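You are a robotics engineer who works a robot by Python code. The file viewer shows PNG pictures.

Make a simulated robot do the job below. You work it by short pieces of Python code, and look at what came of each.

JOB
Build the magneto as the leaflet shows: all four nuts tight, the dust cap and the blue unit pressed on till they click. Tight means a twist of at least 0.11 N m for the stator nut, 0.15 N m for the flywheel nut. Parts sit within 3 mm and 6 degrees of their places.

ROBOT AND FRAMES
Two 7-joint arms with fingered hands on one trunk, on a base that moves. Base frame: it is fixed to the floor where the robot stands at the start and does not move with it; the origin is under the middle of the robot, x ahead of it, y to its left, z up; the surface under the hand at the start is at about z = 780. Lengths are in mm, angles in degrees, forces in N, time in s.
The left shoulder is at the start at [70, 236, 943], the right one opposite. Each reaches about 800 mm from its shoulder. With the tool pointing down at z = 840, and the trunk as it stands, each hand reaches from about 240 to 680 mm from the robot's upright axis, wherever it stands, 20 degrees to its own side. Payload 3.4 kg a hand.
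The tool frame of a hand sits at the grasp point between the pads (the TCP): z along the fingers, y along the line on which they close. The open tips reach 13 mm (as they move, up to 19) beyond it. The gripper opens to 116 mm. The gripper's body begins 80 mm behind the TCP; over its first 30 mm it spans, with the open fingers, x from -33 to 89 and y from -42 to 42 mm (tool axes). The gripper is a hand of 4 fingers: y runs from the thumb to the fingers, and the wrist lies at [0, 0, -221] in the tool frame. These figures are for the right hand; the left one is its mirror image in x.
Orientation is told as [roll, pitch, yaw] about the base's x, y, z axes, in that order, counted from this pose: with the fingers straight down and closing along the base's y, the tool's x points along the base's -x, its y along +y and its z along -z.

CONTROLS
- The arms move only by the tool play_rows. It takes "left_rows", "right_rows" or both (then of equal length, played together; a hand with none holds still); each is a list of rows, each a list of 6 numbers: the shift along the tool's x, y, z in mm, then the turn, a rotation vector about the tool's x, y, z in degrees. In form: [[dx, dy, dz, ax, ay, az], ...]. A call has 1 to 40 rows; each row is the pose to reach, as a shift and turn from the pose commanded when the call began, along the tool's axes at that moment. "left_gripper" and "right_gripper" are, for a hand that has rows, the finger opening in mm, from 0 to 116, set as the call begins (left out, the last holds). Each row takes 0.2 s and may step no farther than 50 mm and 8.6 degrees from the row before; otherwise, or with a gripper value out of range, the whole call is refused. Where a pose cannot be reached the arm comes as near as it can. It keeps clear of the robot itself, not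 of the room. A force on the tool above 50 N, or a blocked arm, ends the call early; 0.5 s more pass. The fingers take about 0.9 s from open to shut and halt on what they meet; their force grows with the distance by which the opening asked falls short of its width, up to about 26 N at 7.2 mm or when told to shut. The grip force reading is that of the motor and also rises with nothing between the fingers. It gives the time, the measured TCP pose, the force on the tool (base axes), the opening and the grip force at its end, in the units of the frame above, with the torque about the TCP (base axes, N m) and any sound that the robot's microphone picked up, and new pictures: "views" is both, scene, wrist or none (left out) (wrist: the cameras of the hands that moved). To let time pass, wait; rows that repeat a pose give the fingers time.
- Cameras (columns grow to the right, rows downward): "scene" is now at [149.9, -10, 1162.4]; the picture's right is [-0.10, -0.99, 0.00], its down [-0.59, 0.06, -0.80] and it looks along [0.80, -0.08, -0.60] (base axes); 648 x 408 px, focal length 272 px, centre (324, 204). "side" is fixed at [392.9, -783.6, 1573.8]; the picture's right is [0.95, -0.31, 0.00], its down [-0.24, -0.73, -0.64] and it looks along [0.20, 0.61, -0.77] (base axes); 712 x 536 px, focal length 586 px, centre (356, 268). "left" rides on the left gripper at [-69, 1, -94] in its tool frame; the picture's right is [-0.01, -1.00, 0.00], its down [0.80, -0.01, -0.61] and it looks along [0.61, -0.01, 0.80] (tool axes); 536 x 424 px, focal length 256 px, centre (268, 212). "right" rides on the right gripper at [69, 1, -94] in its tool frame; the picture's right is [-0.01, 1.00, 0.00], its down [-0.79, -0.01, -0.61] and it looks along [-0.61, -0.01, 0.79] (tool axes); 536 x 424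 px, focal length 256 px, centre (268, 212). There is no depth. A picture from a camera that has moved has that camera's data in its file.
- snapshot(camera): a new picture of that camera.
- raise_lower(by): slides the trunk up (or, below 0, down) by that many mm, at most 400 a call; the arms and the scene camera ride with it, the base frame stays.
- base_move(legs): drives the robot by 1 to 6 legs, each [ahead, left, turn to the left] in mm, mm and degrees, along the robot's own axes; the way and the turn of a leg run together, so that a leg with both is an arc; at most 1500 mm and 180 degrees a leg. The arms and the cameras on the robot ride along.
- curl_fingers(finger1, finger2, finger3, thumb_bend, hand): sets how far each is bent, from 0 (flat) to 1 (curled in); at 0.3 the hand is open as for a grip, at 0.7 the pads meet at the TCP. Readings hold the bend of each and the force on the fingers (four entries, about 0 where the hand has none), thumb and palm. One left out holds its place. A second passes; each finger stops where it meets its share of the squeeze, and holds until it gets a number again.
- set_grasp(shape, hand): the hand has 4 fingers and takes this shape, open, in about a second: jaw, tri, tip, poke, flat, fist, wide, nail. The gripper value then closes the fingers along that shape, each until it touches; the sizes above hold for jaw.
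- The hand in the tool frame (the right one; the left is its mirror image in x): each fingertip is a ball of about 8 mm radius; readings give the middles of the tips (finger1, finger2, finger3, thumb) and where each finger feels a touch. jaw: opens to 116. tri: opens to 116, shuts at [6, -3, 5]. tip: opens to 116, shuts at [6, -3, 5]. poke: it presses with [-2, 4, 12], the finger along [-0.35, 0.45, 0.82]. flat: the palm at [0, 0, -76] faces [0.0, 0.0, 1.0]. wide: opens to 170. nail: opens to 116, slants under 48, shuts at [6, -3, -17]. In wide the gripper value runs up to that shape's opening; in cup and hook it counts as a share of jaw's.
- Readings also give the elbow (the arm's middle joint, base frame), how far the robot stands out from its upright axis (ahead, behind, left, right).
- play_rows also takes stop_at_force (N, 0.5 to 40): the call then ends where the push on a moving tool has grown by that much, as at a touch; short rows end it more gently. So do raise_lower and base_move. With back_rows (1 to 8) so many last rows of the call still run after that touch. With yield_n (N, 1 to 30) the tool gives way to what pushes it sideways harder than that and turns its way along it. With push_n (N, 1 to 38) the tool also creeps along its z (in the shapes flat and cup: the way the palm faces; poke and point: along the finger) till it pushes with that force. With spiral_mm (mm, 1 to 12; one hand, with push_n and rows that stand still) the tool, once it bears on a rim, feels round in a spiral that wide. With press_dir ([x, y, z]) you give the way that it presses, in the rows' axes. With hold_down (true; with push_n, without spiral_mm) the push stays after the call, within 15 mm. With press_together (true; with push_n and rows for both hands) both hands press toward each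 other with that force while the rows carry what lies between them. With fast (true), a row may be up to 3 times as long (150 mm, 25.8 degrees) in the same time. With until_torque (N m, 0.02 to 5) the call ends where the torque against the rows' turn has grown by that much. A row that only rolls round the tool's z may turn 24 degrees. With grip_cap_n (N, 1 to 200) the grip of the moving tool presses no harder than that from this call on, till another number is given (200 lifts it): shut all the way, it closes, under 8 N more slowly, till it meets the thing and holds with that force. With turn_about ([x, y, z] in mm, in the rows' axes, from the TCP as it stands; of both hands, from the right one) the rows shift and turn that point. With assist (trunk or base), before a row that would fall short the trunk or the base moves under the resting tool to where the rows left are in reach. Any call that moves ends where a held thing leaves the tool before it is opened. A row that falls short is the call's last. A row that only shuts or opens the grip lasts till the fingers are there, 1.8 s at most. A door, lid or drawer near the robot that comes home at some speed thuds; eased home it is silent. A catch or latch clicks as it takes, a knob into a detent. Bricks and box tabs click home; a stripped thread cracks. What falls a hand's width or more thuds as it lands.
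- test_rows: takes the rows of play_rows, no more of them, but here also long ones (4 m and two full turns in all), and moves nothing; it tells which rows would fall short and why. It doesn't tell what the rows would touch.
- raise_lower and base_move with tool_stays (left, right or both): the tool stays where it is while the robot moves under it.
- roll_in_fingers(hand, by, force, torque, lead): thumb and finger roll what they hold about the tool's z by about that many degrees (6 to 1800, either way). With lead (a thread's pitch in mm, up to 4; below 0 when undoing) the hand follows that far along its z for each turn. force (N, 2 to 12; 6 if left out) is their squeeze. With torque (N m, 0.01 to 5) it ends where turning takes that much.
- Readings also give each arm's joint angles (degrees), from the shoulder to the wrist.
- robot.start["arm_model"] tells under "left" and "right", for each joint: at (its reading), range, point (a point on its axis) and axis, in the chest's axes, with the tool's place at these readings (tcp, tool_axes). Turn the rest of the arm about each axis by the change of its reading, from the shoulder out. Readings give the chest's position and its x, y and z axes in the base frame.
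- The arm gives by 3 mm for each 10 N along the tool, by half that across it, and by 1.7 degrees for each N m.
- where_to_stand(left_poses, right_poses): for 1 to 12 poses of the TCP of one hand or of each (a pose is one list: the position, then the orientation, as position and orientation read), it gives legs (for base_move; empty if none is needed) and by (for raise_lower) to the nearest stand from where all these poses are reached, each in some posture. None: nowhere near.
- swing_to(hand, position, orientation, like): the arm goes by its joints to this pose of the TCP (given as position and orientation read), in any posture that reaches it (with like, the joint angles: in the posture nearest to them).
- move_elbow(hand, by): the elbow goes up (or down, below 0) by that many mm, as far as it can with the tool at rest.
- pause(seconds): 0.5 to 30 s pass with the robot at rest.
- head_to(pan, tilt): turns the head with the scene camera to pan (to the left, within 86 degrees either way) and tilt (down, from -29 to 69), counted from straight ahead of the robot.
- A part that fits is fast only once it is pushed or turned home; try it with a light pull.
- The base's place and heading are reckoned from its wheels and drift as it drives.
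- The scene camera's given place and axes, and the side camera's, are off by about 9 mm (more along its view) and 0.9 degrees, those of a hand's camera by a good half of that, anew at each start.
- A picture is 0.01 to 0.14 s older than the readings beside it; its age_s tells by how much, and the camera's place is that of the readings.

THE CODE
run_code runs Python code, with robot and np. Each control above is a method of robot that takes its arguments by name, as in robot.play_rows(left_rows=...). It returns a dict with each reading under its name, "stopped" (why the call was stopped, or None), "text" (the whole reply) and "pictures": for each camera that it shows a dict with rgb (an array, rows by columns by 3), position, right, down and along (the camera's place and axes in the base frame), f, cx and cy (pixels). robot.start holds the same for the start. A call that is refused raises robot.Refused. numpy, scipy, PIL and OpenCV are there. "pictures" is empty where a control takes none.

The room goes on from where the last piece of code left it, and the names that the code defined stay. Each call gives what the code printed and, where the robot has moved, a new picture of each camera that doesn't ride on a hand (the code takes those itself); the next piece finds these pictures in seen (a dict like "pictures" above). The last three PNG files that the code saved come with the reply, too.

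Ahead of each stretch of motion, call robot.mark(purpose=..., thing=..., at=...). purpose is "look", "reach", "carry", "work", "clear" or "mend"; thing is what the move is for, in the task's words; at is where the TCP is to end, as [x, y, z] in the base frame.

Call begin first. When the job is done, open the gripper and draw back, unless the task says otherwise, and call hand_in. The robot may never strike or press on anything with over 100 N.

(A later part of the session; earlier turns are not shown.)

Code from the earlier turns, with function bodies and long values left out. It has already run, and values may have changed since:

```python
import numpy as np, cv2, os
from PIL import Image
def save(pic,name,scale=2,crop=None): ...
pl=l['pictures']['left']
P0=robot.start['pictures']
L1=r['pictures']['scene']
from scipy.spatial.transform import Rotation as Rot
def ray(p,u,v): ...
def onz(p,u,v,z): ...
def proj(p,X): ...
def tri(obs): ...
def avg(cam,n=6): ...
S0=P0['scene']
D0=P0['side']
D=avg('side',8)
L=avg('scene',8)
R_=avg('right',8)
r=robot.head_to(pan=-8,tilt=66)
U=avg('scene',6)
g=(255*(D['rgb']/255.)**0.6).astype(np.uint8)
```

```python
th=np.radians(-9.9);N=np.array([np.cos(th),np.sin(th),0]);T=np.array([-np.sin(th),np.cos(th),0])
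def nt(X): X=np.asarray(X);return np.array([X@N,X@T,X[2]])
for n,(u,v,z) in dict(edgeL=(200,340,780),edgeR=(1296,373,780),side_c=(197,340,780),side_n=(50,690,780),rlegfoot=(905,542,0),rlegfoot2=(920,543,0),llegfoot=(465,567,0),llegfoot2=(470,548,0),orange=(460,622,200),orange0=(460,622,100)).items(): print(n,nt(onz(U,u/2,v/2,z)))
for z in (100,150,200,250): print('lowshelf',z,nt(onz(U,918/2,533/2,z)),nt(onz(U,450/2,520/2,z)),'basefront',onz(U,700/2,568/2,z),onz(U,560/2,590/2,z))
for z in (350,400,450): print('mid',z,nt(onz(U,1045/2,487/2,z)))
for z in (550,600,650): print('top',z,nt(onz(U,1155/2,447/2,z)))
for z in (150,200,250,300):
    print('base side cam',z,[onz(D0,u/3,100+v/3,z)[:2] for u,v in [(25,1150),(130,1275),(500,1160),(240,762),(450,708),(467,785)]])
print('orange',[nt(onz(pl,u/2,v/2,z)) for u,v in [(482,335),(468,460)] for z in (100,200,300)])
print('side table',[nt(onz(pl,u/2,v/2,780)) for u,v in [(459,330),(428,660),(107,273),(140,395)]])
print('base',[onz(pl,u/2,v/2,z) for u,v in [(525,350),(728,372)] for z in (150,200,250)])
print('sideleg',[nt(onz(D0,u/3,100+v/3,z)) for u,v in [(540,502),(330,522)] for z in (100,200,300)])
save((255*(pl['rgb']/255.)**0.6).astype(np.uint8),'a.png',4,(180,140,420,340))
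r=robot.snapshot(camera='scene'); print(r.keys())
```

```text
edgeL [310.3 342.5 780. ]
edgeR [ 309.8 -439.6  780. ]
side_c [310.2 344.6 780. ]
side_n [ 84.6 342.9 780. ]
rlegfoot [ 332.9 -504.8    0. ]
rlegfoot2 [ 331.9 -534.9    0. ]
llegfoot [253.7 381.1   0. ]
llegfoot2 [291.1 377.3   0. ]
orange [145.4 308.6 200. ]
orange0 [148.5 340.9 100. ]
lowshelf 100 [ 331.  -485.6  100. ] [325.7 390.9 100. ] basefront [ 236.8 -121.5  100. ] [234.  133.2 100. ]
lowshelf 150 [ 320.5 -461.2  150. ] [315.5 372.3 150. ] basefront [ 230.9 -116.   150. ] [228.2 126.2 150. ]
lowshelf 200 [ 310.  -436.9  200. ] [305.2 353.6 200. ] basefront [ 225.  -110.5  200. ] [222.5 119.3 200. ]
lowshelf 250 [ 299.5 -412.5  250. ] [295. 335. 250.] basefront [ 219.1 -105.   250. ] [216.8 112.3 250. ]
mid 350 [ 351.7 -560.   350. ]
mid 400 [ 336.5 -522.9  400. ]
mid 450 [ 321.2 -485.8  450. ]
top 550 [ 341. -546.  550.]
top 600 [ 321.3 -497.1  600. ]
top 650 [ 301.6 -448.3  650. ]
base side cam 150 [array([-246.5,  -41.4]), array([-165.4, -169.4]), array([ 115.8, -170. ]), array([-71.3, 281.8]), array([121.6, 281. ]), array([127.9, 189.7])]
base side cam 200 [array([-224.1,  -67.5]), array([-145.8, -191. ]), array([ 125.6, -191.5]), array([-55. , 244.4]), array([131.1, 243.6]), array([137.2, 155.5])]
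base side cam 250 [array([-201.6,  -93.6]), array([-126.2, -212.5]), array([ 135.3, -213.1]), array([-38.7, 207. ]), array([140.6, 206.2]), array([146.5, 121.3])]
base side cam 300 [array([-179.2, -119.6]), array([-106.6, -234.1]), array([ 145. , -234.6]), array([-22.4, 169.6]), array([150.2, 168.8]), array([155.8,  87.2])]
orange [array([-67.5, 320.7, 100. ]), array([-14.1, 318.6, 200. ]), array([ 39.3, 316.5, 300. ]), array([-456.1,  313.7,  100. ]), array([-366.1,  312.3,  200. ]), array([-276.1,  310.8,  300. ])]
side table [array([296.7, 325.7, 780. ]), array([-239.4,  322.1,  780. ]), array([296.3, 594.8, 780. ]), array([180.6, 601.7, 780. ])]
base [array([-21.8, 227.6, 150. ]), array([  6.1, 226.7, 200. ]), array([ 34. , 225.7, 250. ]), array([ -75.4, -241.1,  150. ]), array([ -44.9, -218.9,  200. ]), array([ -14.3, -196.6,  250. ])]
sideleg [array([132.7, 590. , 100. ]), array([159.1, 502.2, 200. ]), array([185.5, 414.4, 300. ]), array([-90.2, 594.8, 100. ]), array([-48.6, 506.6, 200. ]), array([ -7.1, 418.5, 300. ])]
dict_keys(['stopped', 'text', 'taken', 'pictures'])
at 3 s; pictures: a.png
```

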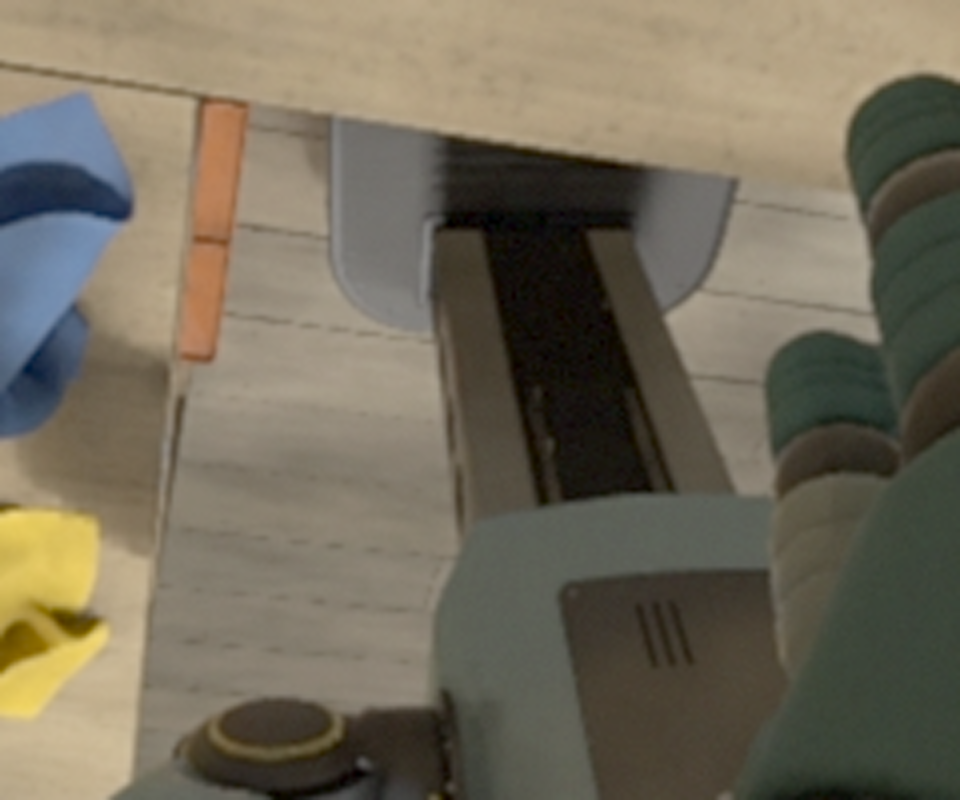

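```python
AM=robot.start['arm_model']
from scipy.optimize import least_squares
def fk(side,q,full=False):
    m=AM[side];R=np.eye(3);p=np.zeros(3);pts=[]
    for i in range(7):
        a=np.array(m['axis'][i]);a=a/np.linalg.norm(a);c=np.array(m['point'][i])
        pts.append(R@c+p)
        Ri=Rot.from_rotvec(a*np.radians(q[i]-m['at'][i])).as_matrix()
        p=p+R@(c-Ri@c);R=R@Ri
    tcp=R@np.array(m['tcp'])+p;Rt=R@np.array(m['tool_axes']).T
    return (tcp,Rt,np.array(pts)) if full else (tcp,Rt)
R0=np.diag([-1.,1,-1])
def Rori(o): return Rot.from_euler('xyz',o,degrees=True).as_matrix()@R0
def ori(R): return Rot.from_matrix(R@R0.T).as_euler('xyz',degrees=True)
for q4 in (2,10,20,30,60):
    q=list(AM['right']['at']);q[3]=q4
    t,R,pts=fk('right',q,True);print(q4,np.linalg.norm(pts[5]-pts[1]),np.linalg.norm(pts[3]-pts[1]),np.linalg.norm(pts[5]-pts[3]),np.linalg.norm(t-pts[5]))
def ik(side,pos,R,q0,w=0.02,elbow_z=None):
    m=AM[side];rg=np.array(m['range']);q0=np.clip(np.array(q0,float),rg[:,0]+.01,rg[:,1]-.01)
    def f(q):
        t,Rt,pts=fk(side,q,True)
        e=[t-pos,np.degrees(Rot.from_matrix(Rt@R.T).as_rotvec())*4,w*(q-q0)]
        if elbow_z is not None: e.append([0.1*(pts[3][2]-elbow_z)])
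        return np.concatenate(e)
    s=least_squares(f,q0,bounds=(rg[:,0],rg[:,1]),max_nfev=80)
    return s.x,np.linalg.norm(s.fun[:6])
parts=dict(shaft_lo=(708,-63,815),shaft_hi=(708,-63,930),socket=(665,-215,815),fly=(586,284,830),stator=(859,389,800),fan=(850,209,800),spacer=(745,435,790),washer=(730,377,785),blue=(480,395,795),coilfr=(470,160,790))
n0,t0=70,50
for up in (80,150):
  for k,(n,t,z) in parts.items():
    pos=np.array([t-t0-2.3,-(n-n0),z-943.3-up])
    out=[]
    for yaw in (-90,0,90,180):
        best=None
        for q0 in ([146,40,-107,82,-50,100,0],[120,60,-100,60,-40,90,100],[120,60,-100,60,-40,90,-100]):
            q,e=ik('right',pos,Rori([0,0,yaw]),q0)
            if best is None or e<best[1]-0.3: best=(q,e)
        out.append(best)
    print(up,k,out[0][0].round(0),[ (round(o[0][6]),round(o[1],1)) for o in out],fk('right',out[0][0],True)[2][3])
```

```text
2 577.8990151454447 274.98519960172405 304.8533417891298 221.4020325109957
10 579.7961325292356 274.98519960172405 304.8533417891298 221.40203251099564
20 578.2060644027846 274.98519960172405 304.8533417891298 221.4020325109957
30 572.2273307125663 274.98519960172405 304.85334178912984 221.40203251099575
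60 528.5841990835772 274.98519960172405 304.85334178912984 221.40203251099572
80 shaft_lo [   9.  140. -122.   92. -164.  -49. -125.] [(-125, np.float64(0.0)), (-19, np.float64(0.1)), (-109, np.float64(0.1)), (161, np.float64(0.0))] [  22.2 -430.5  189.2]
80 shaft_hi [ 86. 147. -67.  70. -93. 115. 104.] [(104, np.float64(40.3)), (-56, np.float64(0.0)), (-76, np.float64(40.3)), (124, np.float64(0.0))] [-146.2 -407.1   24.7]
80 socket [  38.  147. -144.   76.   -1.   56.   47.] [(47, np.float64(0.0)), (-43, np.float64(0.1)), (-133, np.float64(0.1)), (137, np.float64(0.0))] [ -86.  -398.8  159.9]
80 fly [ 129.  129. -105.  123. -102.  115.  172.] [(172, np.float64(11.0)), (87, np.float64(0.0)), (-3, np.float64(0.0)), (-93, np.float64(0.0))] [ -45.7 -464.7 -101.7]
80 stator [  95.   70. -117.   11.  -69.   83.  121.] [(121, np.float64(25.4)), (31, np.float64(25.4)), (-59, np.float64(25.4)), (-149, np.float64(25.4))] [ 187.9 -483.2   -1. ]
80 fan [ 93. 106. -92.  47. -91.  90. 122.] [(122, np.float64(0.0)), (31, np.float64(0.0)), (-59, np.float64(0.0)), (-149, np.float64(0.0))] [  21.3 -506.9   -2.6]
80 spacer [ 111.   82. -119.   54.  -83.   85.  151.] [(151, np.float64(0.0)), (61, np.float64(0.0)), (-29, np.float64(0.0)), (-119, np.float64(0.0))] [ 132.  -503.    10.2]
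80 washer [ 105.   98. -105.   74.  -92.   89.  156.] [(156, np.float64(0.0)), (66, np.float64(0.0)), (-24, np.float64(0.0)), (-114, np.float64(0.0))] [  59.2 -510.6   -9.8]
80 blue [ 122.  100. -120.  123.  -94.   94. -155.] [(-155, np.float64(0.0)), (114, np.float64(0.0)), (24, np.float64(0.0)), (-66, np.float64(0.0))] [  55.2 -509.5  -24.4]
80 coilfr [ 62. 147. -86. 144. -78.  71. 172.] [(172, np.float64(52.0)), (86, np.float64(50.8)), (-4, np.float64(50.8)), (-94, np.float64(50.8))] [-121.1 -408.9  100.9]
150 shaft_lo [  16.  132. -125.   91. -164.  -41. -125.] [(-125, np.float64(0.0)), (0, np.float64(0.0)), (-90, np.float64(0.1)), (172, np.float64(0.0))] [   5.1 -454.6  154.9]
150 shaft_hi [   5.  144. -122.   91. -164.  -56. -125.] [(-125, np.float64(0.0)), (13, np.float64(43.1)), (-77, np.float64(43.0)), (151, np.float64(0.0))] [  32.6 -415.7  205.4]
150 socket [ -30.   83. -147.   75.  -85.  -85. -168.] [(-168, np.float64(0.1)), (-36, np.float64(0.0)), (12, np.float64(0.1)), (-78, np.float64(0.1))] [  23.  -505.6  -29.5]
150 fly [ 131.  134. -118.  123. -112.  108.  172.] [(172, np.float64(0.1)), (85, np.float64(0.0)), (-4, np.float64(0.0)), (-93, np.float64(0.0))] [ -54.1 -448.9 -123.9]
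150 stator [  81.   69. -119.   11.  -54.   75.  120.] [(120, np.float64(28.6)), (30, np.float64(28.6)), (-59, np.float64(28.6)), (-149, np.float64(28.6))] [ 187.  -481.3  -33.1]
150 fan [  92.  103. -110.   44.  -77.   77.  120.] [(120, np.float64(0.0)), (31, np.float64(0.0)), (-60, np.float64(0.0)), (-149, np.float64(0.0))] [  32.5 -508.4  -11. ]
150 spacer [ 101.   78. -126.   50.  -72.   73.  149.] [(149, np.float64(0.0)), (58, np.float64(0.0)), (-32, np.float64(0.0)), (-122, np.float64(0.0))] [ 147.5 -499.    -0.7]
150 washer [ 100.   95. -115.   71.  -86.   75.  155.] [(155, np.float64(0.0)), (65, np.float64(0.0)), (-25, np.float64(0.0)), (-115, np.float64(0.0))] [  69.9 -510.6  -11.6]
150 blue [ 114.   98. -128.  121. -100.   81. -155.] [(-155, np.float64(0.0)), (115, np.float64(0.0)), (25, np.float64(0.0)), (-65, np.float64(0.0))] [  60.  -509.8  -22.4]
150 coilfr [ 21. 142. -87. 144. -78.  25. 172.] [(172, np.float64(34.8)), (85, np.float64(34.8)), (-5, np.float64(34.8)), (-95, np.float64(34.8))] [  -2.6 -426.3  185.9]
at 3 s; pictures: none, as the robot has not moved
```

```python
def axes(side,q):
    m=AM[side];R=np.eye(3);out=[]
    for i in range(7):
        a=np.array(m['axis'][i]);a=a/np.linalg.norm(a);out.append(R@a)
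        R=R@Rot.from_rotvec(a*np.radians(q[i]-m['at'][i])).as_matrix()
    return np.array(out)
np.set_printoptions(precision=2)
for s in ('right','left'):
    t,R,pts=fk(s,[0]*7,True);print(s,t,R,pts,axes(s,[0]*7),sep='\n')
np.set_printoptions(precision=1)
state=robot.start
def rows_to(p0,Ra,p1,Rb):
    return list(Ra.T@(np.array(p1)-p0))+list(np.degrees(Rot.from_matrix(Ra.T@Rb).as_rotvec()))
p0=np.array([411.9,-221.1,1051.0]);Ra=Rori([0,0,0])
rr=[rows_to(p0,Ra,[234,-516,800],Rori([0,0,-60])),rows_to(p0,Ra,[-113,-638,800],Rori([0,0,-90])),rows_to(p0,Ra,[-113,-638,660],Rori([0,0,-90])),rows_to(p0,Ra,[-265,-595,680],Rori([0,0,-90]))]
w=robot.test_rows(right_rows=rr);print(w)
```

```text
right
[  69.7  -235.96 -798.06]
[[-0.  1.  0.]
 [ 1.  0. -0.]
 [-0.  0. -1.]]
[[  67.6  -169.      0.3 ]
 [  67.59 -235.9     0.32]
 [  67.83 -235.9   -81.74]
 [  97.01 -235.9  -273.09]
 [  68.56 -235.91 -370.21]
 [  69.13 -235.92 -576.66]
 [  69.32 -235.91 -631.66]]
[[ 0. -1.  0.]
 [-1.  0. -0.]
 [ 0. -0. -1.]
 [-0. -1.  0.]
 [ 0. -0. -1.]
 [ 0. -1.  0.]
 [ 0. -0. -1.]]
left
[  69.45  236.21 -798.22]
[[ 0.  1.  0.]
 [ 1. -0. -0.]
 [-0.  0. -1.]]
[[  67.6   169.4     0.2 ]
 [  67.61  236.3     0.18]
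 [  67.83  236.25  -81.85]
 [  96.95  236.24 -273.25]
 [  68.5   236.21 -370.47]
 [  69.01  236.22 -576.82]
 [  69.09  236.16 -631.82]]
[[ 0. -1.  0.]
 [ 1. -0.  0.]
 [-0.  0.  1.]
 [-0. -1.  0.]
 [-0.  0.  1.]
 [-0. -1.  0.]
 [-0.  0.  1.]]
{'stopped': None, 'text': 'right hand would fall short: row 1, 2, 3, 4 (row 1: joint 1, 6 at its end (1 is at the shoulder); short by 235.0 mm and 33.0 degrees; another posture of the arm reaches the last pose; with assist the robot looks for a place from which the rows are in reach)\nright fingertips at the last pose, as now bent (base frame): [[-200.0, -577.0, 675.0], [-200.0, -615.0, 675.0], [-332.0, -615.0, 675.0], [-332.0, -577.0, 675.0]]', 'right hand would fall short': 'row 1, 2, 3, 4 (row 1: joint 1, 6 at its end (1 is at the shoulder); short by 235.0 mm and 33.0 degrees; another posture of the arm reaches the last pose; with assist the robot looks for a place from which the rows are in reach)', 'right fingertips at the last pose, as now bent (base frame)': [[-200.0, -577.0, 675.0], [-200.0, -615.0, 675.0], [-332.0, -615.0, 675.0], [-332.0, -577.0, 675.0]], 'pictures': {}}
at 3 s; pictures: scene, side
```

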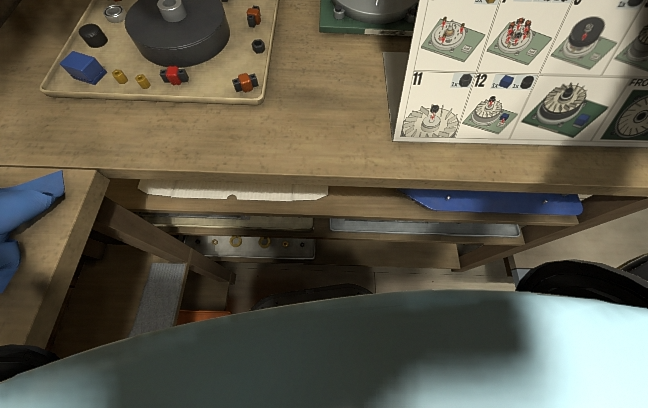

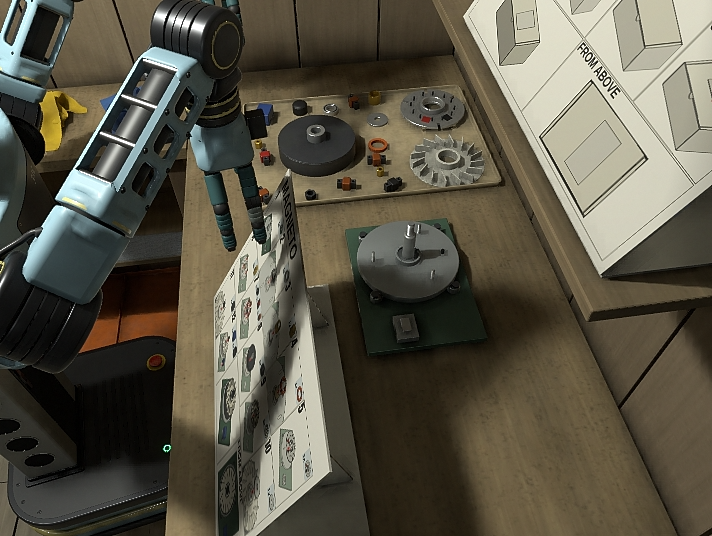

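```python
RG=np.array(AM['right']['range'])
def Rx(a):c,s=np.cos(a),np.sin(a);return np.array([[1,0,0],[0,c,-s],[0,s,c]])
def Ry(a):c,s=np.cos(a),np.sin(a);return np.array([[c,0,s],[0,1,0],[-s,0,c]])
def Rz(a):c,s=np.cos(a),np.sin(a);return np.array([[c,-s,0],[s,c,0],[0,0,1]])
UA=np.array([28.6,0,-273.4]);FA=np.array([-28.6,0,-303.6]);SH=np.array([67.6,-236,0.3]);T0=np.array([[0,1,0],[1,0,0],[0,0,-1.]])
q4s=np.radians(np.linspace(11.4,144,600));d4=np.array([np.linalg.norm(UA+Ry(-a)@FA) for a in q4s])
def wrap(a):return (a+180)%360-180
def aik(pos,R,sw):
    """right arm, chest frame; sw: swivel 0=elbow down, +90=elbow to the outside/back, 180=up"""
    W=pos-R[:,2]*221.4-SH;d=np.linalg.norm(W)
    if d>d4[0] or d<d4[-1]: return []
    a4=np.interp(-d,-d4,q4s);w0=UA+Ry(-a4)@FA
    e1=w0/d;e2=UA-e1*(UA@e1);e2/=np.linalg.norm(e2);A=np.stack([e1,e2,np.cross(e1,e2)],1)
    f1=W/d;dn=np.array([0,0,-1.]);dn=dn-f1*(dn@f1);dn/=np.linalg.norm(dn);o=np.cross(dn,f1)
    f2=np.cos(np.radians(sw))*dn+np.sin(np.radians(sw))*o;B=np.stack([f1,f2,np.cross(f1,f2)],1)
    Rs=B@A.T;e=-Rot.from_matrix(Rs).as_euler('YXZ',degrees=True)
    Rw=(Rs@Ry(-a4)).T@R@T0.T;g=-Rot.from_matrix(Rw).as_euler('ZYZ',degrees=True)
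    out=[]
    for s3 in (e,np.array([wrap(e[0]+180),wrap(180-e[1]),wrap(e[2]+180)])):
        for w3 in (g,np.array([wrap(g[0]+180),-g[1],wrap(g[2]+180)])):
            q=np.concatenate([s3,[np.degrees(a4)],w3])
            if np.all(q[:6]>=RG[:6,0]) and np.all(q[:6]<=RG[:6,1]) and q[5]>0: out.append((q,SH+Rs@UA))
    return out
t,R=fk('right',AM['right']['at'])
for sw in range(90,180,15):print(sw,aik(t,R,sw))
import warnings;warnings.filterwarnings('ignore')
def stand(h,mirror=False):
    a=np.radians(abs(h));en=126*abs(np.sin(a))+135*abs(np.cos(a))+100;et=135*abs(np.sin(a))+126*abs(np.cos(a))+100
    return 300-en,292-et
def torob(n,t,z,n0,t0,h,up):
    a=np.radians(h);d=np.array([n-n0,t-t0]);return np.array([d[0]*np.cos(a)+d[1]*np.sin(a)-2.3,-d[0]*np.sin(a)+d[1]*np.cos(a),z-943.3-up])
def ranges(l):
    if not l:return '-'
    s=[];a=b=l[0]
    for x in l[1:]:
        if x-b>10: s.append(f'{a}..{b}');a=x
        b=x
    s.append(f'{a}..{b}');return ','.join(s)
for h in (90,75,-55):
  n0,t0=stand(h)
  for up in (100,200,300):
    print('h',h,'up',up,round(n0),round(t0))
    for k,(n,t,z) in parts.items():
        p=torob(n,t,z,n0,t0,h,up)
        if h<0:p[1]*=-1
        ok=[sw for sw in range(-180,180,10) if aik(p,Rori([0,0,-90]),sw)]
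        print('   ',k,round(np.linalg.norm(p+[0,0,221.4]-SH)),ranges(ok))
```

```text
90 []
105 []
120 [(array([ 158. ,   35.7, -125.6,   82.2,  -41. ,  108.7,  127.3]), array([ 171.2, -376.5,  212.6])), (array([-22. , 144.3,  54.4,  82.2, -41. , 108.7, 127.3]), array([ 171.2, -376.5,  212.6]))]
135 [(array([ 166.9,   28.6, -141.2,   82.2,  -31.5,  103.1,  119.5]), array([ 145.8, -351. ,  237.4]))]
150 []
165 []
h 90 up 100 74 57
    shaft_lo 441 -180..-60,60..60,170..170
    shaft_hi 454 -160..-70
    socket 493 -180..-180,-90..-50,50..50
    fly 318 -180..-70,70..150
    stator 609 -
    fan 547 -180..-20,20..170
    spacer 534 -180..-20,20..170
    washer 490 -180..-40,40..170
    blue 319 -160..-130,60..150
    coilfr 167 -
h 90 up 200 74 57
    shaft_lo 454 -180..-30,30..70,150..170
    shaft_hi 441 -180..-60
    socket 504 -110..-20,20..60
    fly 331 -180..-50,50..170
    stator 621 -
    fan 560 -180..-20,20..170
    spacer 549 -150..-20,20..130
    washer 508 -180..-20,20..170
    blue 342 -150..-120,40..160
    coilfr 210 -
h 90 up 300 74 57
    shaft_lo 487 -150..-120,-60..-20,20..80,130..160
    shaft_hi 451 -180..-30,30..60,150..170
    socket 535 -140..-20,20..80
    fly 371 -180..-20,20..170
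    stator 648 -
    fan 590 -
    spacer 581 -
    washer 543 -130..-20,20..140
    blue 390 -130..-110,-30..-20,20..120,140..170
    coilfr 284 -160..-160,-100..-60,30..70,130..160
h 75 up 100 43 29
    shaft_lo 430 -180..-60,60..170
    shaft_hi 443 -160..-70,70..120
    socket 451 -180..-50,50..60,160..170
    fly 387 -170..-60,60..150
    stator 671 -
    fan 587 -
    spacer 607 -
    washer 559 -150..-20,20..130
    blue 408 -140..-140,60..140
    coilfr 222 -
h 75 up 200 43 29
    shaft_lo 443 -180..-30,30..170
    shaft_hi 430 -180..-60,60..170
    socket 464 -180..-20,20..70,130..170
    fly 398 -160..-40,40..160
    stator 681 -
    fan 599 -
    spacer 620 -
    washer 574 -140..-20,20..140
    blue 426 -140..-140,-30..-30,30..150
    coilfr 256 -150..-120,40..170
h 75 up 300 43 29
    shaft_lo 477 -180..-20,20..170
    shaft_hi 440 -180..-40,40..170
    socket 497 -180..-20,20..80,110..170
    fly 432 -140..-20,20..170
    stator 706 -
    fan 628 -
    spacer 649 -
    washer 606 -
    blue 466 -130..-130,-40..-20,20..130
    coilfr 319 -120..-110,30..100,120..170
h -55 up 100 19 9
    shaft_lo 479 -160..-50,50..160
    shaft_hi 491 -170..-70,70..150
    socket 511 -150..-40,40..140
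    fly 387 -170..-60,60..150
    stator 678 -
    fan 610 -
    spacer 604 -
    washer 560 -180..-20,20..170
    blue 384 -180..-60,60..60
    coilfr 231 -
h -55 up 200 19 9
    shaft_lo 491 -150..-20,20..170
    shaft_hi 479 -170..-50,50..160
    socket 522 -140..-20,20..130
    fly 398 -180..-40,40..170
    stator 688 -
    fan 622 -
    spacer 617 -
    washer 575 -120..-20,20..160
    blue 403 -180..-30,30..70,150..170
    coilfr 264 -170..-40,40..70,100..170
h -55 up 300 19 9
    shaft_lo 522 -140..-20,20..130
    shaft_hi 488 -150..-20,20..170
    socket 552 -140..-20,20..140
    fly 432 -180..-20,20..170
    stator 713 -
    fan 649 -
    spacer 646 -
    washer 607 -
    blue 445 -180..-20,20..80,130..170
    coilfr 326 -170..-40,30..80,100..170
at 3 s; pictures: none, as the robot has not moved
```

```python
def rrect(a,b,r,z,n=12):
    pts=[]
    for sx,sy,a0 in ((1,1,0),(-1,1,90),(-1,-1,180),(1,-1,270)):
        for k in range(n+1):
            t=np.radians(a0+90*k/n);pts.append([sx*(a-r)+r*np.cos(t),sy*(b-r)+r*np.sin(t),z])
    return np.array(pts)
def view(p,name,scale=3,crop=None,curves=(),points=(),gamma=1.0,grid=0,rot=False):
    im=p['rgb'];H,W=im.shape[:2]
    if crop is None:crop=(0,0,W,H)
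    x0,y0,x1,y1=[int(c) for c in crop];x0=max(x0,0);y0=max(y0,0);x1=min(x1,W);y1=min(y1,H)
    im=(255*(im[y0:y1,x0:x1]/255.)**gamma).astype(np.uint8)
    im=cv2.resize(im,None,fx=scale,fy=scale,interpolation=cv2.INTER_CUBIC)
    cols=[(0,255,0),(255,0,255),(0,255,255),(255,255,0),(255,0,0)]
    def px(X): return (proj(p,X)-[x0,y0])*scale
    for i,c in enumerate(curves):
        cv2.polylines(im,[np.round(px(c)*16-8).astype(np.int32)],True,cols[i%5],1,cv2.LINE_AA,4)
    for i,c in enumerate(points):
        q=px(c);cv2.drawMarker(im,(int(q[0]),int(q[1])),cols[i%5],cv2.MARKER_CROSS,9,1)
    if grid:
        for u in range((x0//grid+1)*grid,x1,grid):
            cv2.line(im,(int((u-x0)*scale),0),(int((u-x0)*scale),8),(255,255,0));cv2.putText(im,str(u),(int((u-x0)*scale)-12,20),0,0.4,(255,255,0))
        for v in range((y0//grid+1)*grid,y1,grid):
            cv2.line(im,(0,int((v-y0)*scale)),(8,int((v-y0)*scale)),(255,255,0));cv2.putText(im,str(v),(10,int((v-y0)*scale)+4),0,0.4,(255,255,0))
    if name: Image.fromarray(im).save(name)
    return im
cs=[rrect(235,225,100,220),rrect(263,235,100,120)]
view(D,'a.png',4,(0,290,260,536),cs,gamma=0.6)
view(pl,'b.png',5,(190,120,420,260),cs,gamma=0.6)
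view(U,'c.png',4,(150,220,450,340),cs,gamma=0.6)
```

```text
at 3 s; pictures: a.png, b.png, c.png
```

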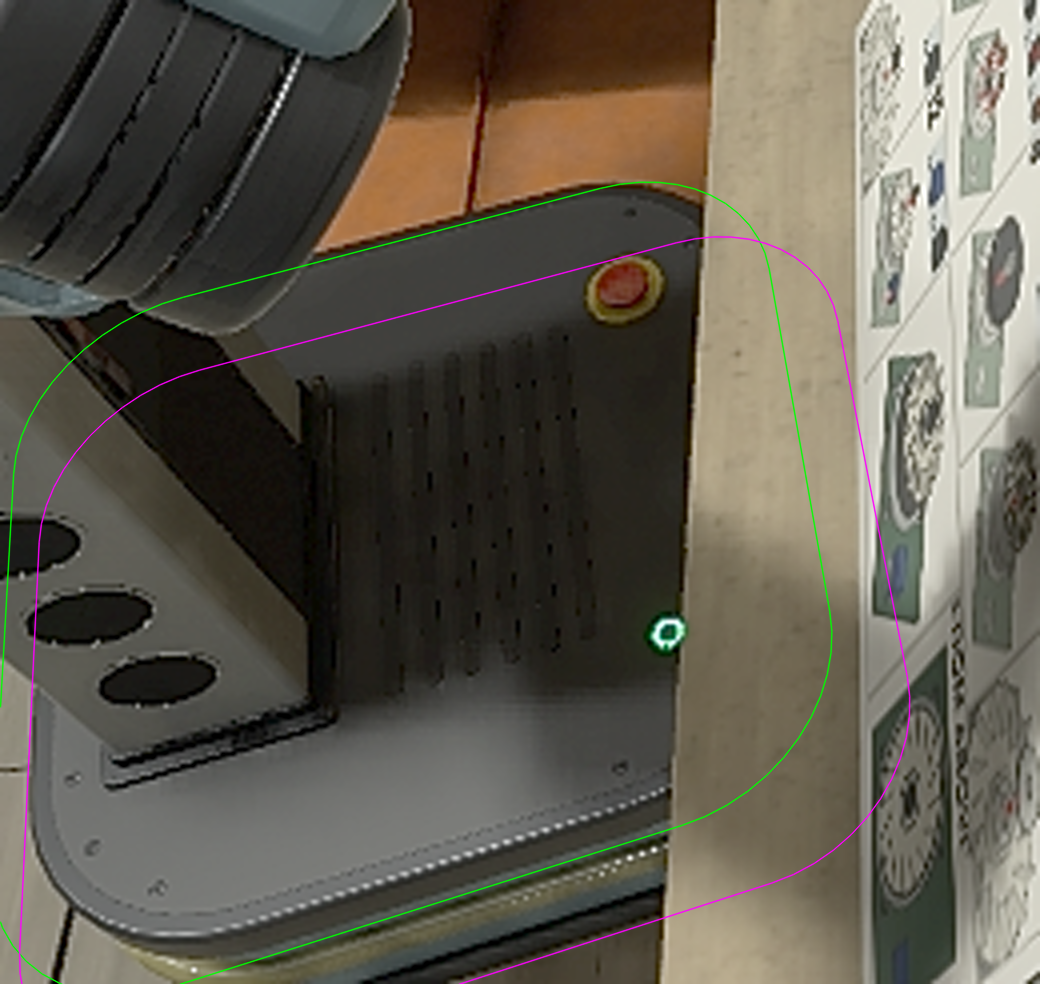

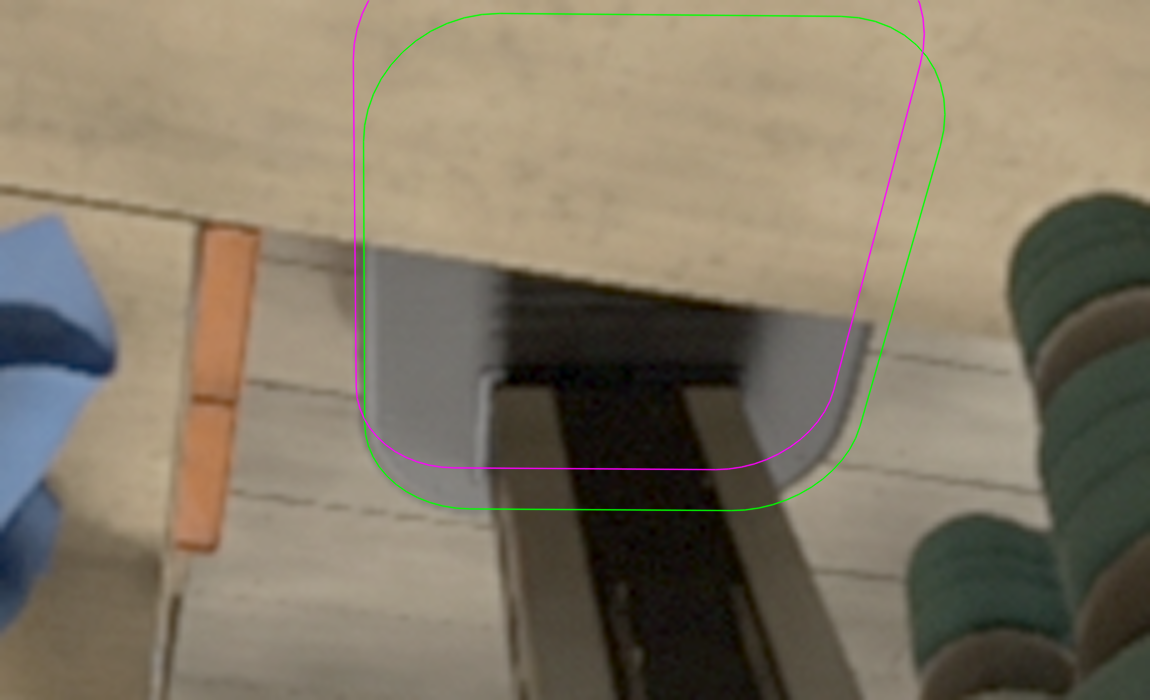

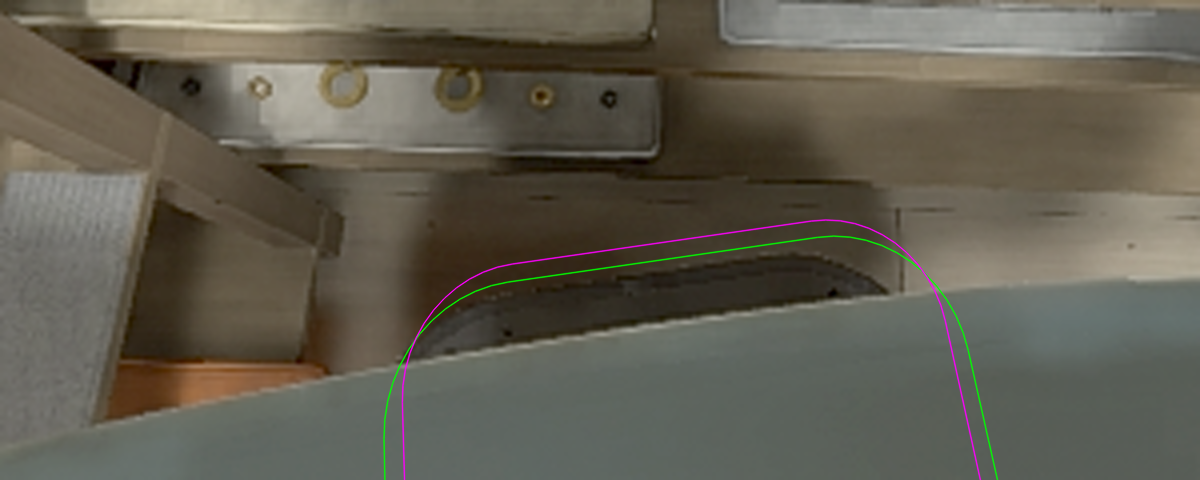

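```python
def show(r,keys=('clock','left_position','left_orientation','left_ft_force','left_moment','left_finger_gap','left_grasp_force','left_joint angles','left_elbow')):
    print('stopped:',r.get('stopped'),'|',' | '.join(f"{k.replace('left_','')} {r[k]}" for k in keys if k in r))
    known=set(robot.start.keys())
    for k in r:
        if k not in known: print('   ',k,':',r[k])
robot.mark(purpose='reach',thing='bearing',at=[700,280,790])
r=robot.raise_lower(by=150);show(r)
r=robot.base_move(legs=[[10,2,-59.6]]);show(r);print(r['robot x, y, heading'],r['chest position'],r['chest axes'])
r=robot.head_to(pan=58,tilt=45);state=r
S1=avg('scene',6);D1=avg('side',6);H1=avg('left',4)
save(S1,'a.png',2);save(H1,'b.png',2)
```

```text
stopped: None | clock 5.3 | position [474.2, 207.5, 1215.6] | orientation [0.0, 0.0, -0.1] | ft_force [0.2, -0.1, 0.4] | moment [-0.04, 0.01, 0.04] | finger_gap 115.8 | grasp_force 0.0 | joint angles [143.1, 25.9, -114.1, 59.4, -49.9, 115.5, -57.6] | elbow [235.9, 332.4, 1290.6]
stopped: None | clock 8.5 | position [432.2, -300.0, 1214.5] | orientation [0.0, 0.1, -58.7] | ft_force [-0.4, 0.2, -0.7] | moment [-0.04, 0.02, -0.01] | finger_gap 115.8 | grasp_force 0.1 | joint angles [143.1, 25.9, -114.1, 59.4, -49.9, 115.5, -57.6] | elbow [414.9, -30.9, 1291.8]
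[8.2, -4.2, -58.7] [10.3, -6.3, 1092.0] [[0.519, -0.8548, -0.0027], [0.8548, 0.519, 0.0], [0.0014, -0.0023, 1.0]]
at 10 s; pictures: scene, side, a.png, b.png
```

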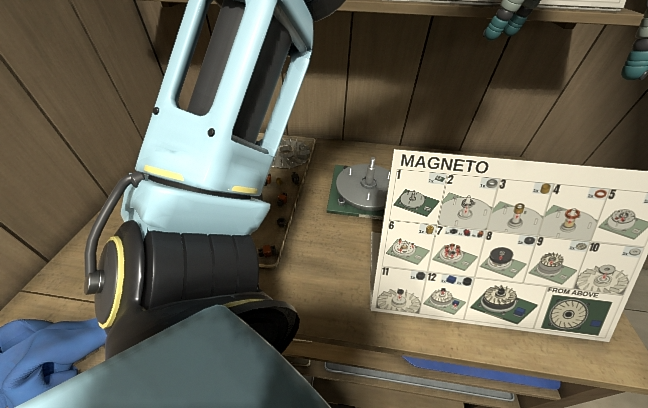

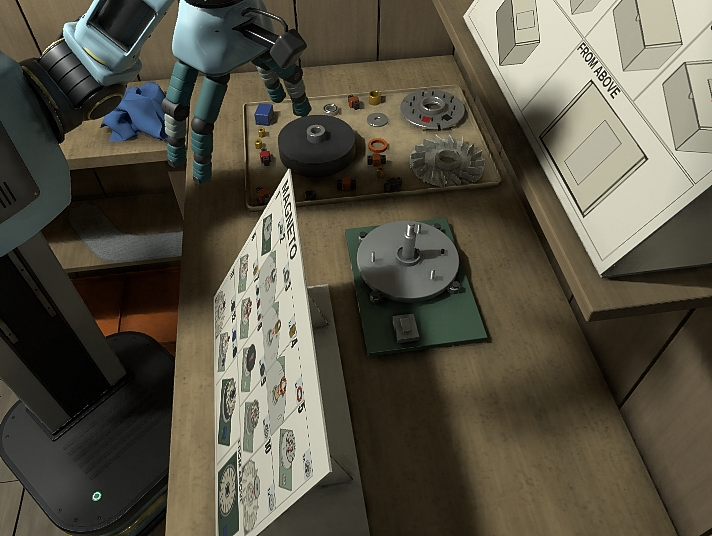

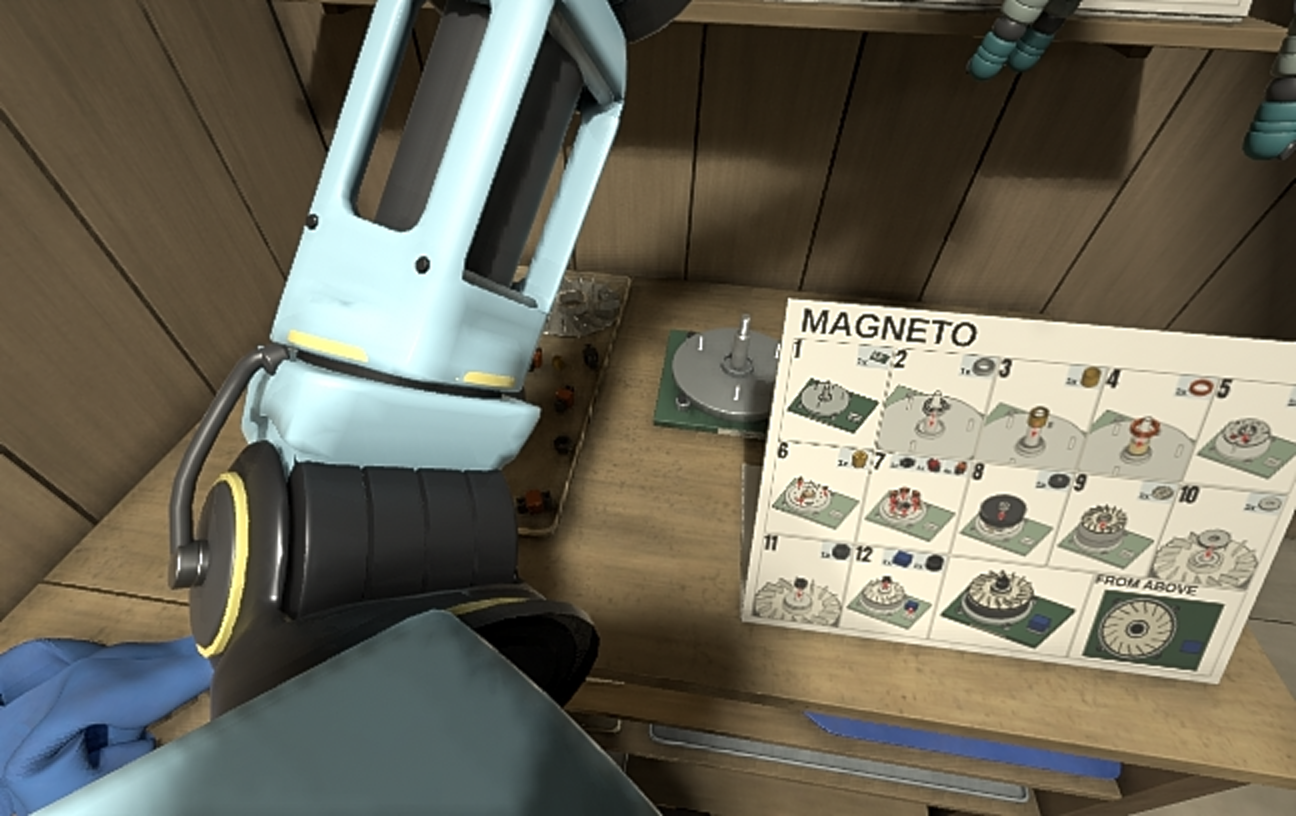

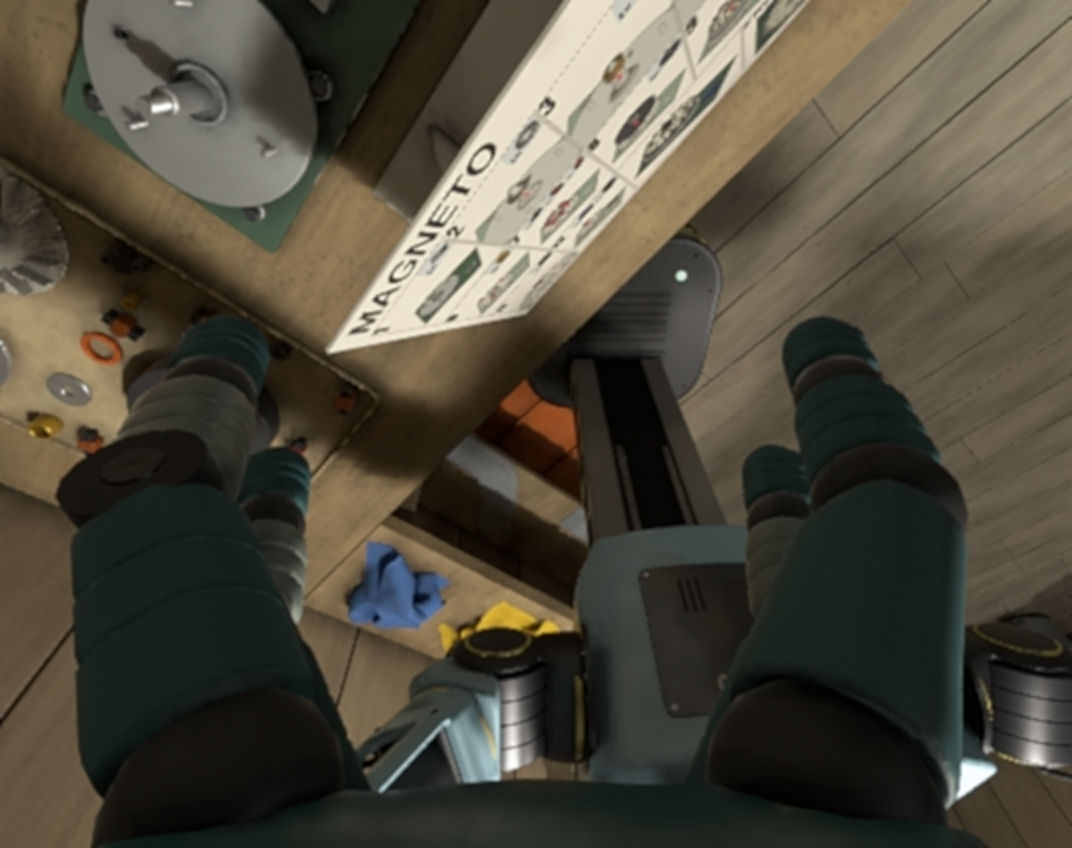

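```python
view(S1,'a.png',5,(375,150,648,345))
side_px=dict(bearing=(330.5,108,788),spacer=(374.5,95,803),seal=(378,145,787),stator=(433,103.5,797),fan=(448.5,156,797),washer=(377.5,119,783),fly=(316,130,833),cap=(300,104,800),blue=(265,109,800),nutA=(261,133,797),nutB=(258,143,797),nutC=(380,170,797),red=(265,155,800),black=(393,183,800),o1=(353.5,100,800),o2=(376.5,158,800),o3=(346,182,800),o4=(263,193,800),fnut=(310.5,193,792))
sc_px=dict(bearing=(162.5,201),spacer=(174.5,173),seal=(235.5,184),stator=(214.5,152),fan=(274.5,157),washer=(202,181),fly=(209,199),cap=(138.5,217),blue=(119,243),nutA=(149,253),nutB=(168,257.5),nutC=(269,185.5),red=(197.5,252),black=(288,181),o1=(167,184),o2=(254.5,184),o3=(274.5,202),o4=(260,259),fnut=(275.5,227.5))
h_px=dict(spacer=(21,213),seal=(50.5,174),washer=(34.5,194.5),nutC=(65,151),black=(62,130),o1=(44,220),o2=(61.5,162),o4=(172,201),fnut=(140,175),red=(148,223))
chest=np.array(state['chest position']);CH=np.array(state['chest axes']).T
shoulder=chest+CH@np.array([67.6,236.3,0]);print(shoulder)
rough={}
for k,(u,v,z) in side_px.items():
    a=onz(D1,u,v,z);b=onz(S0,*sc_px[k],z);c=onz(H1,*h_px[k],z) if k in h_px else None
    rough[k]=a
    print(k,a,b,c,round(np.linalg.norm((a-shoulder)[:2])))
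print('shaft',tri([(D1,410.5,224),(H1,72,53),(S1,372.5,158)]))
print('collar',tri([(D1,408.5,254.5),(H1,98,46.5),(S1,368.5,182.5)]))
view(H1,'b.png',6,(0,0,200,130),grid=10)
```

```text
[ 247.3   58.7 1091.9]
bearing [690.2 295.3 788. ] [700.7 315.  788. ] None 502
spacer [793.1 290.6 803. ] [805.7 317.4 803. ] [790.5 300.5 803. ] 593
seal [747.9 139.8 787. ] [760.9 156.9 787. ] [745.4 152.6 787. ] 507
stator [909.7 226.9 797. ] [935.7 244.7 797. ] None 683
fan [868.2  49.5 797. ] [883.8  61.9 797. ] None 621
washer [779.2 230.2 783. ] [791.3 249.1 783. ] [776.2 241.8 783. ] 559
fly [623.5 170.8 833. ] [632.1 182.1 833. ] None 393
cap [625.4 314.5 800. ] [628.5 333.3 800. ] None 457
blue [547.2 320.8 800. ] [551.5 335.5 800. ] None 398
nutA [520.9 244.1 797. ] [522.5 271.4 797. ] None 331
nutB [507.7 213.1 797. ] [507.7 233.3 797. ] None 303
nutC [720.7  53.  797. ] [729.1  68.6 797. ] [718.4  63.8 797. ] 474
red [512.6 166.9 800. ] [513.1 183.  800. ] [510.1 168.1 800. ] 287
black [730.5   5.9 800. ] [740.8  21.5 800. ] [727.3  14.5 800. ] 486
o1 [743.4 291.4 800. ] [756.8 320.3 800. ] [741.3 299.6 800. ] 548
o2 [725.2  86.5 800. ] [735.  104.2 800. ] [720.6  93.7 800. ] 479
o3 [644.6  37.4 800. ] [653.6  51.4 800. ] None 398
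o4 [484.1  57.8 800. ] [484.9  69.1 800. ] [480.2  67.3 800. ] 237
fnut [572.3  37.6 792. ] [575.2  46.7 792. ] [567.2  42.  792. ] 326
shaft (array([ 685.6, -180.2,  889.6]), array([4.3, 3.3, 6. ]))
collar (array([ 689.2, -178.6,  808.7]), array([2.7, 1.7, 3.3]))
at 10 s; pictures: a.png, b.png
```

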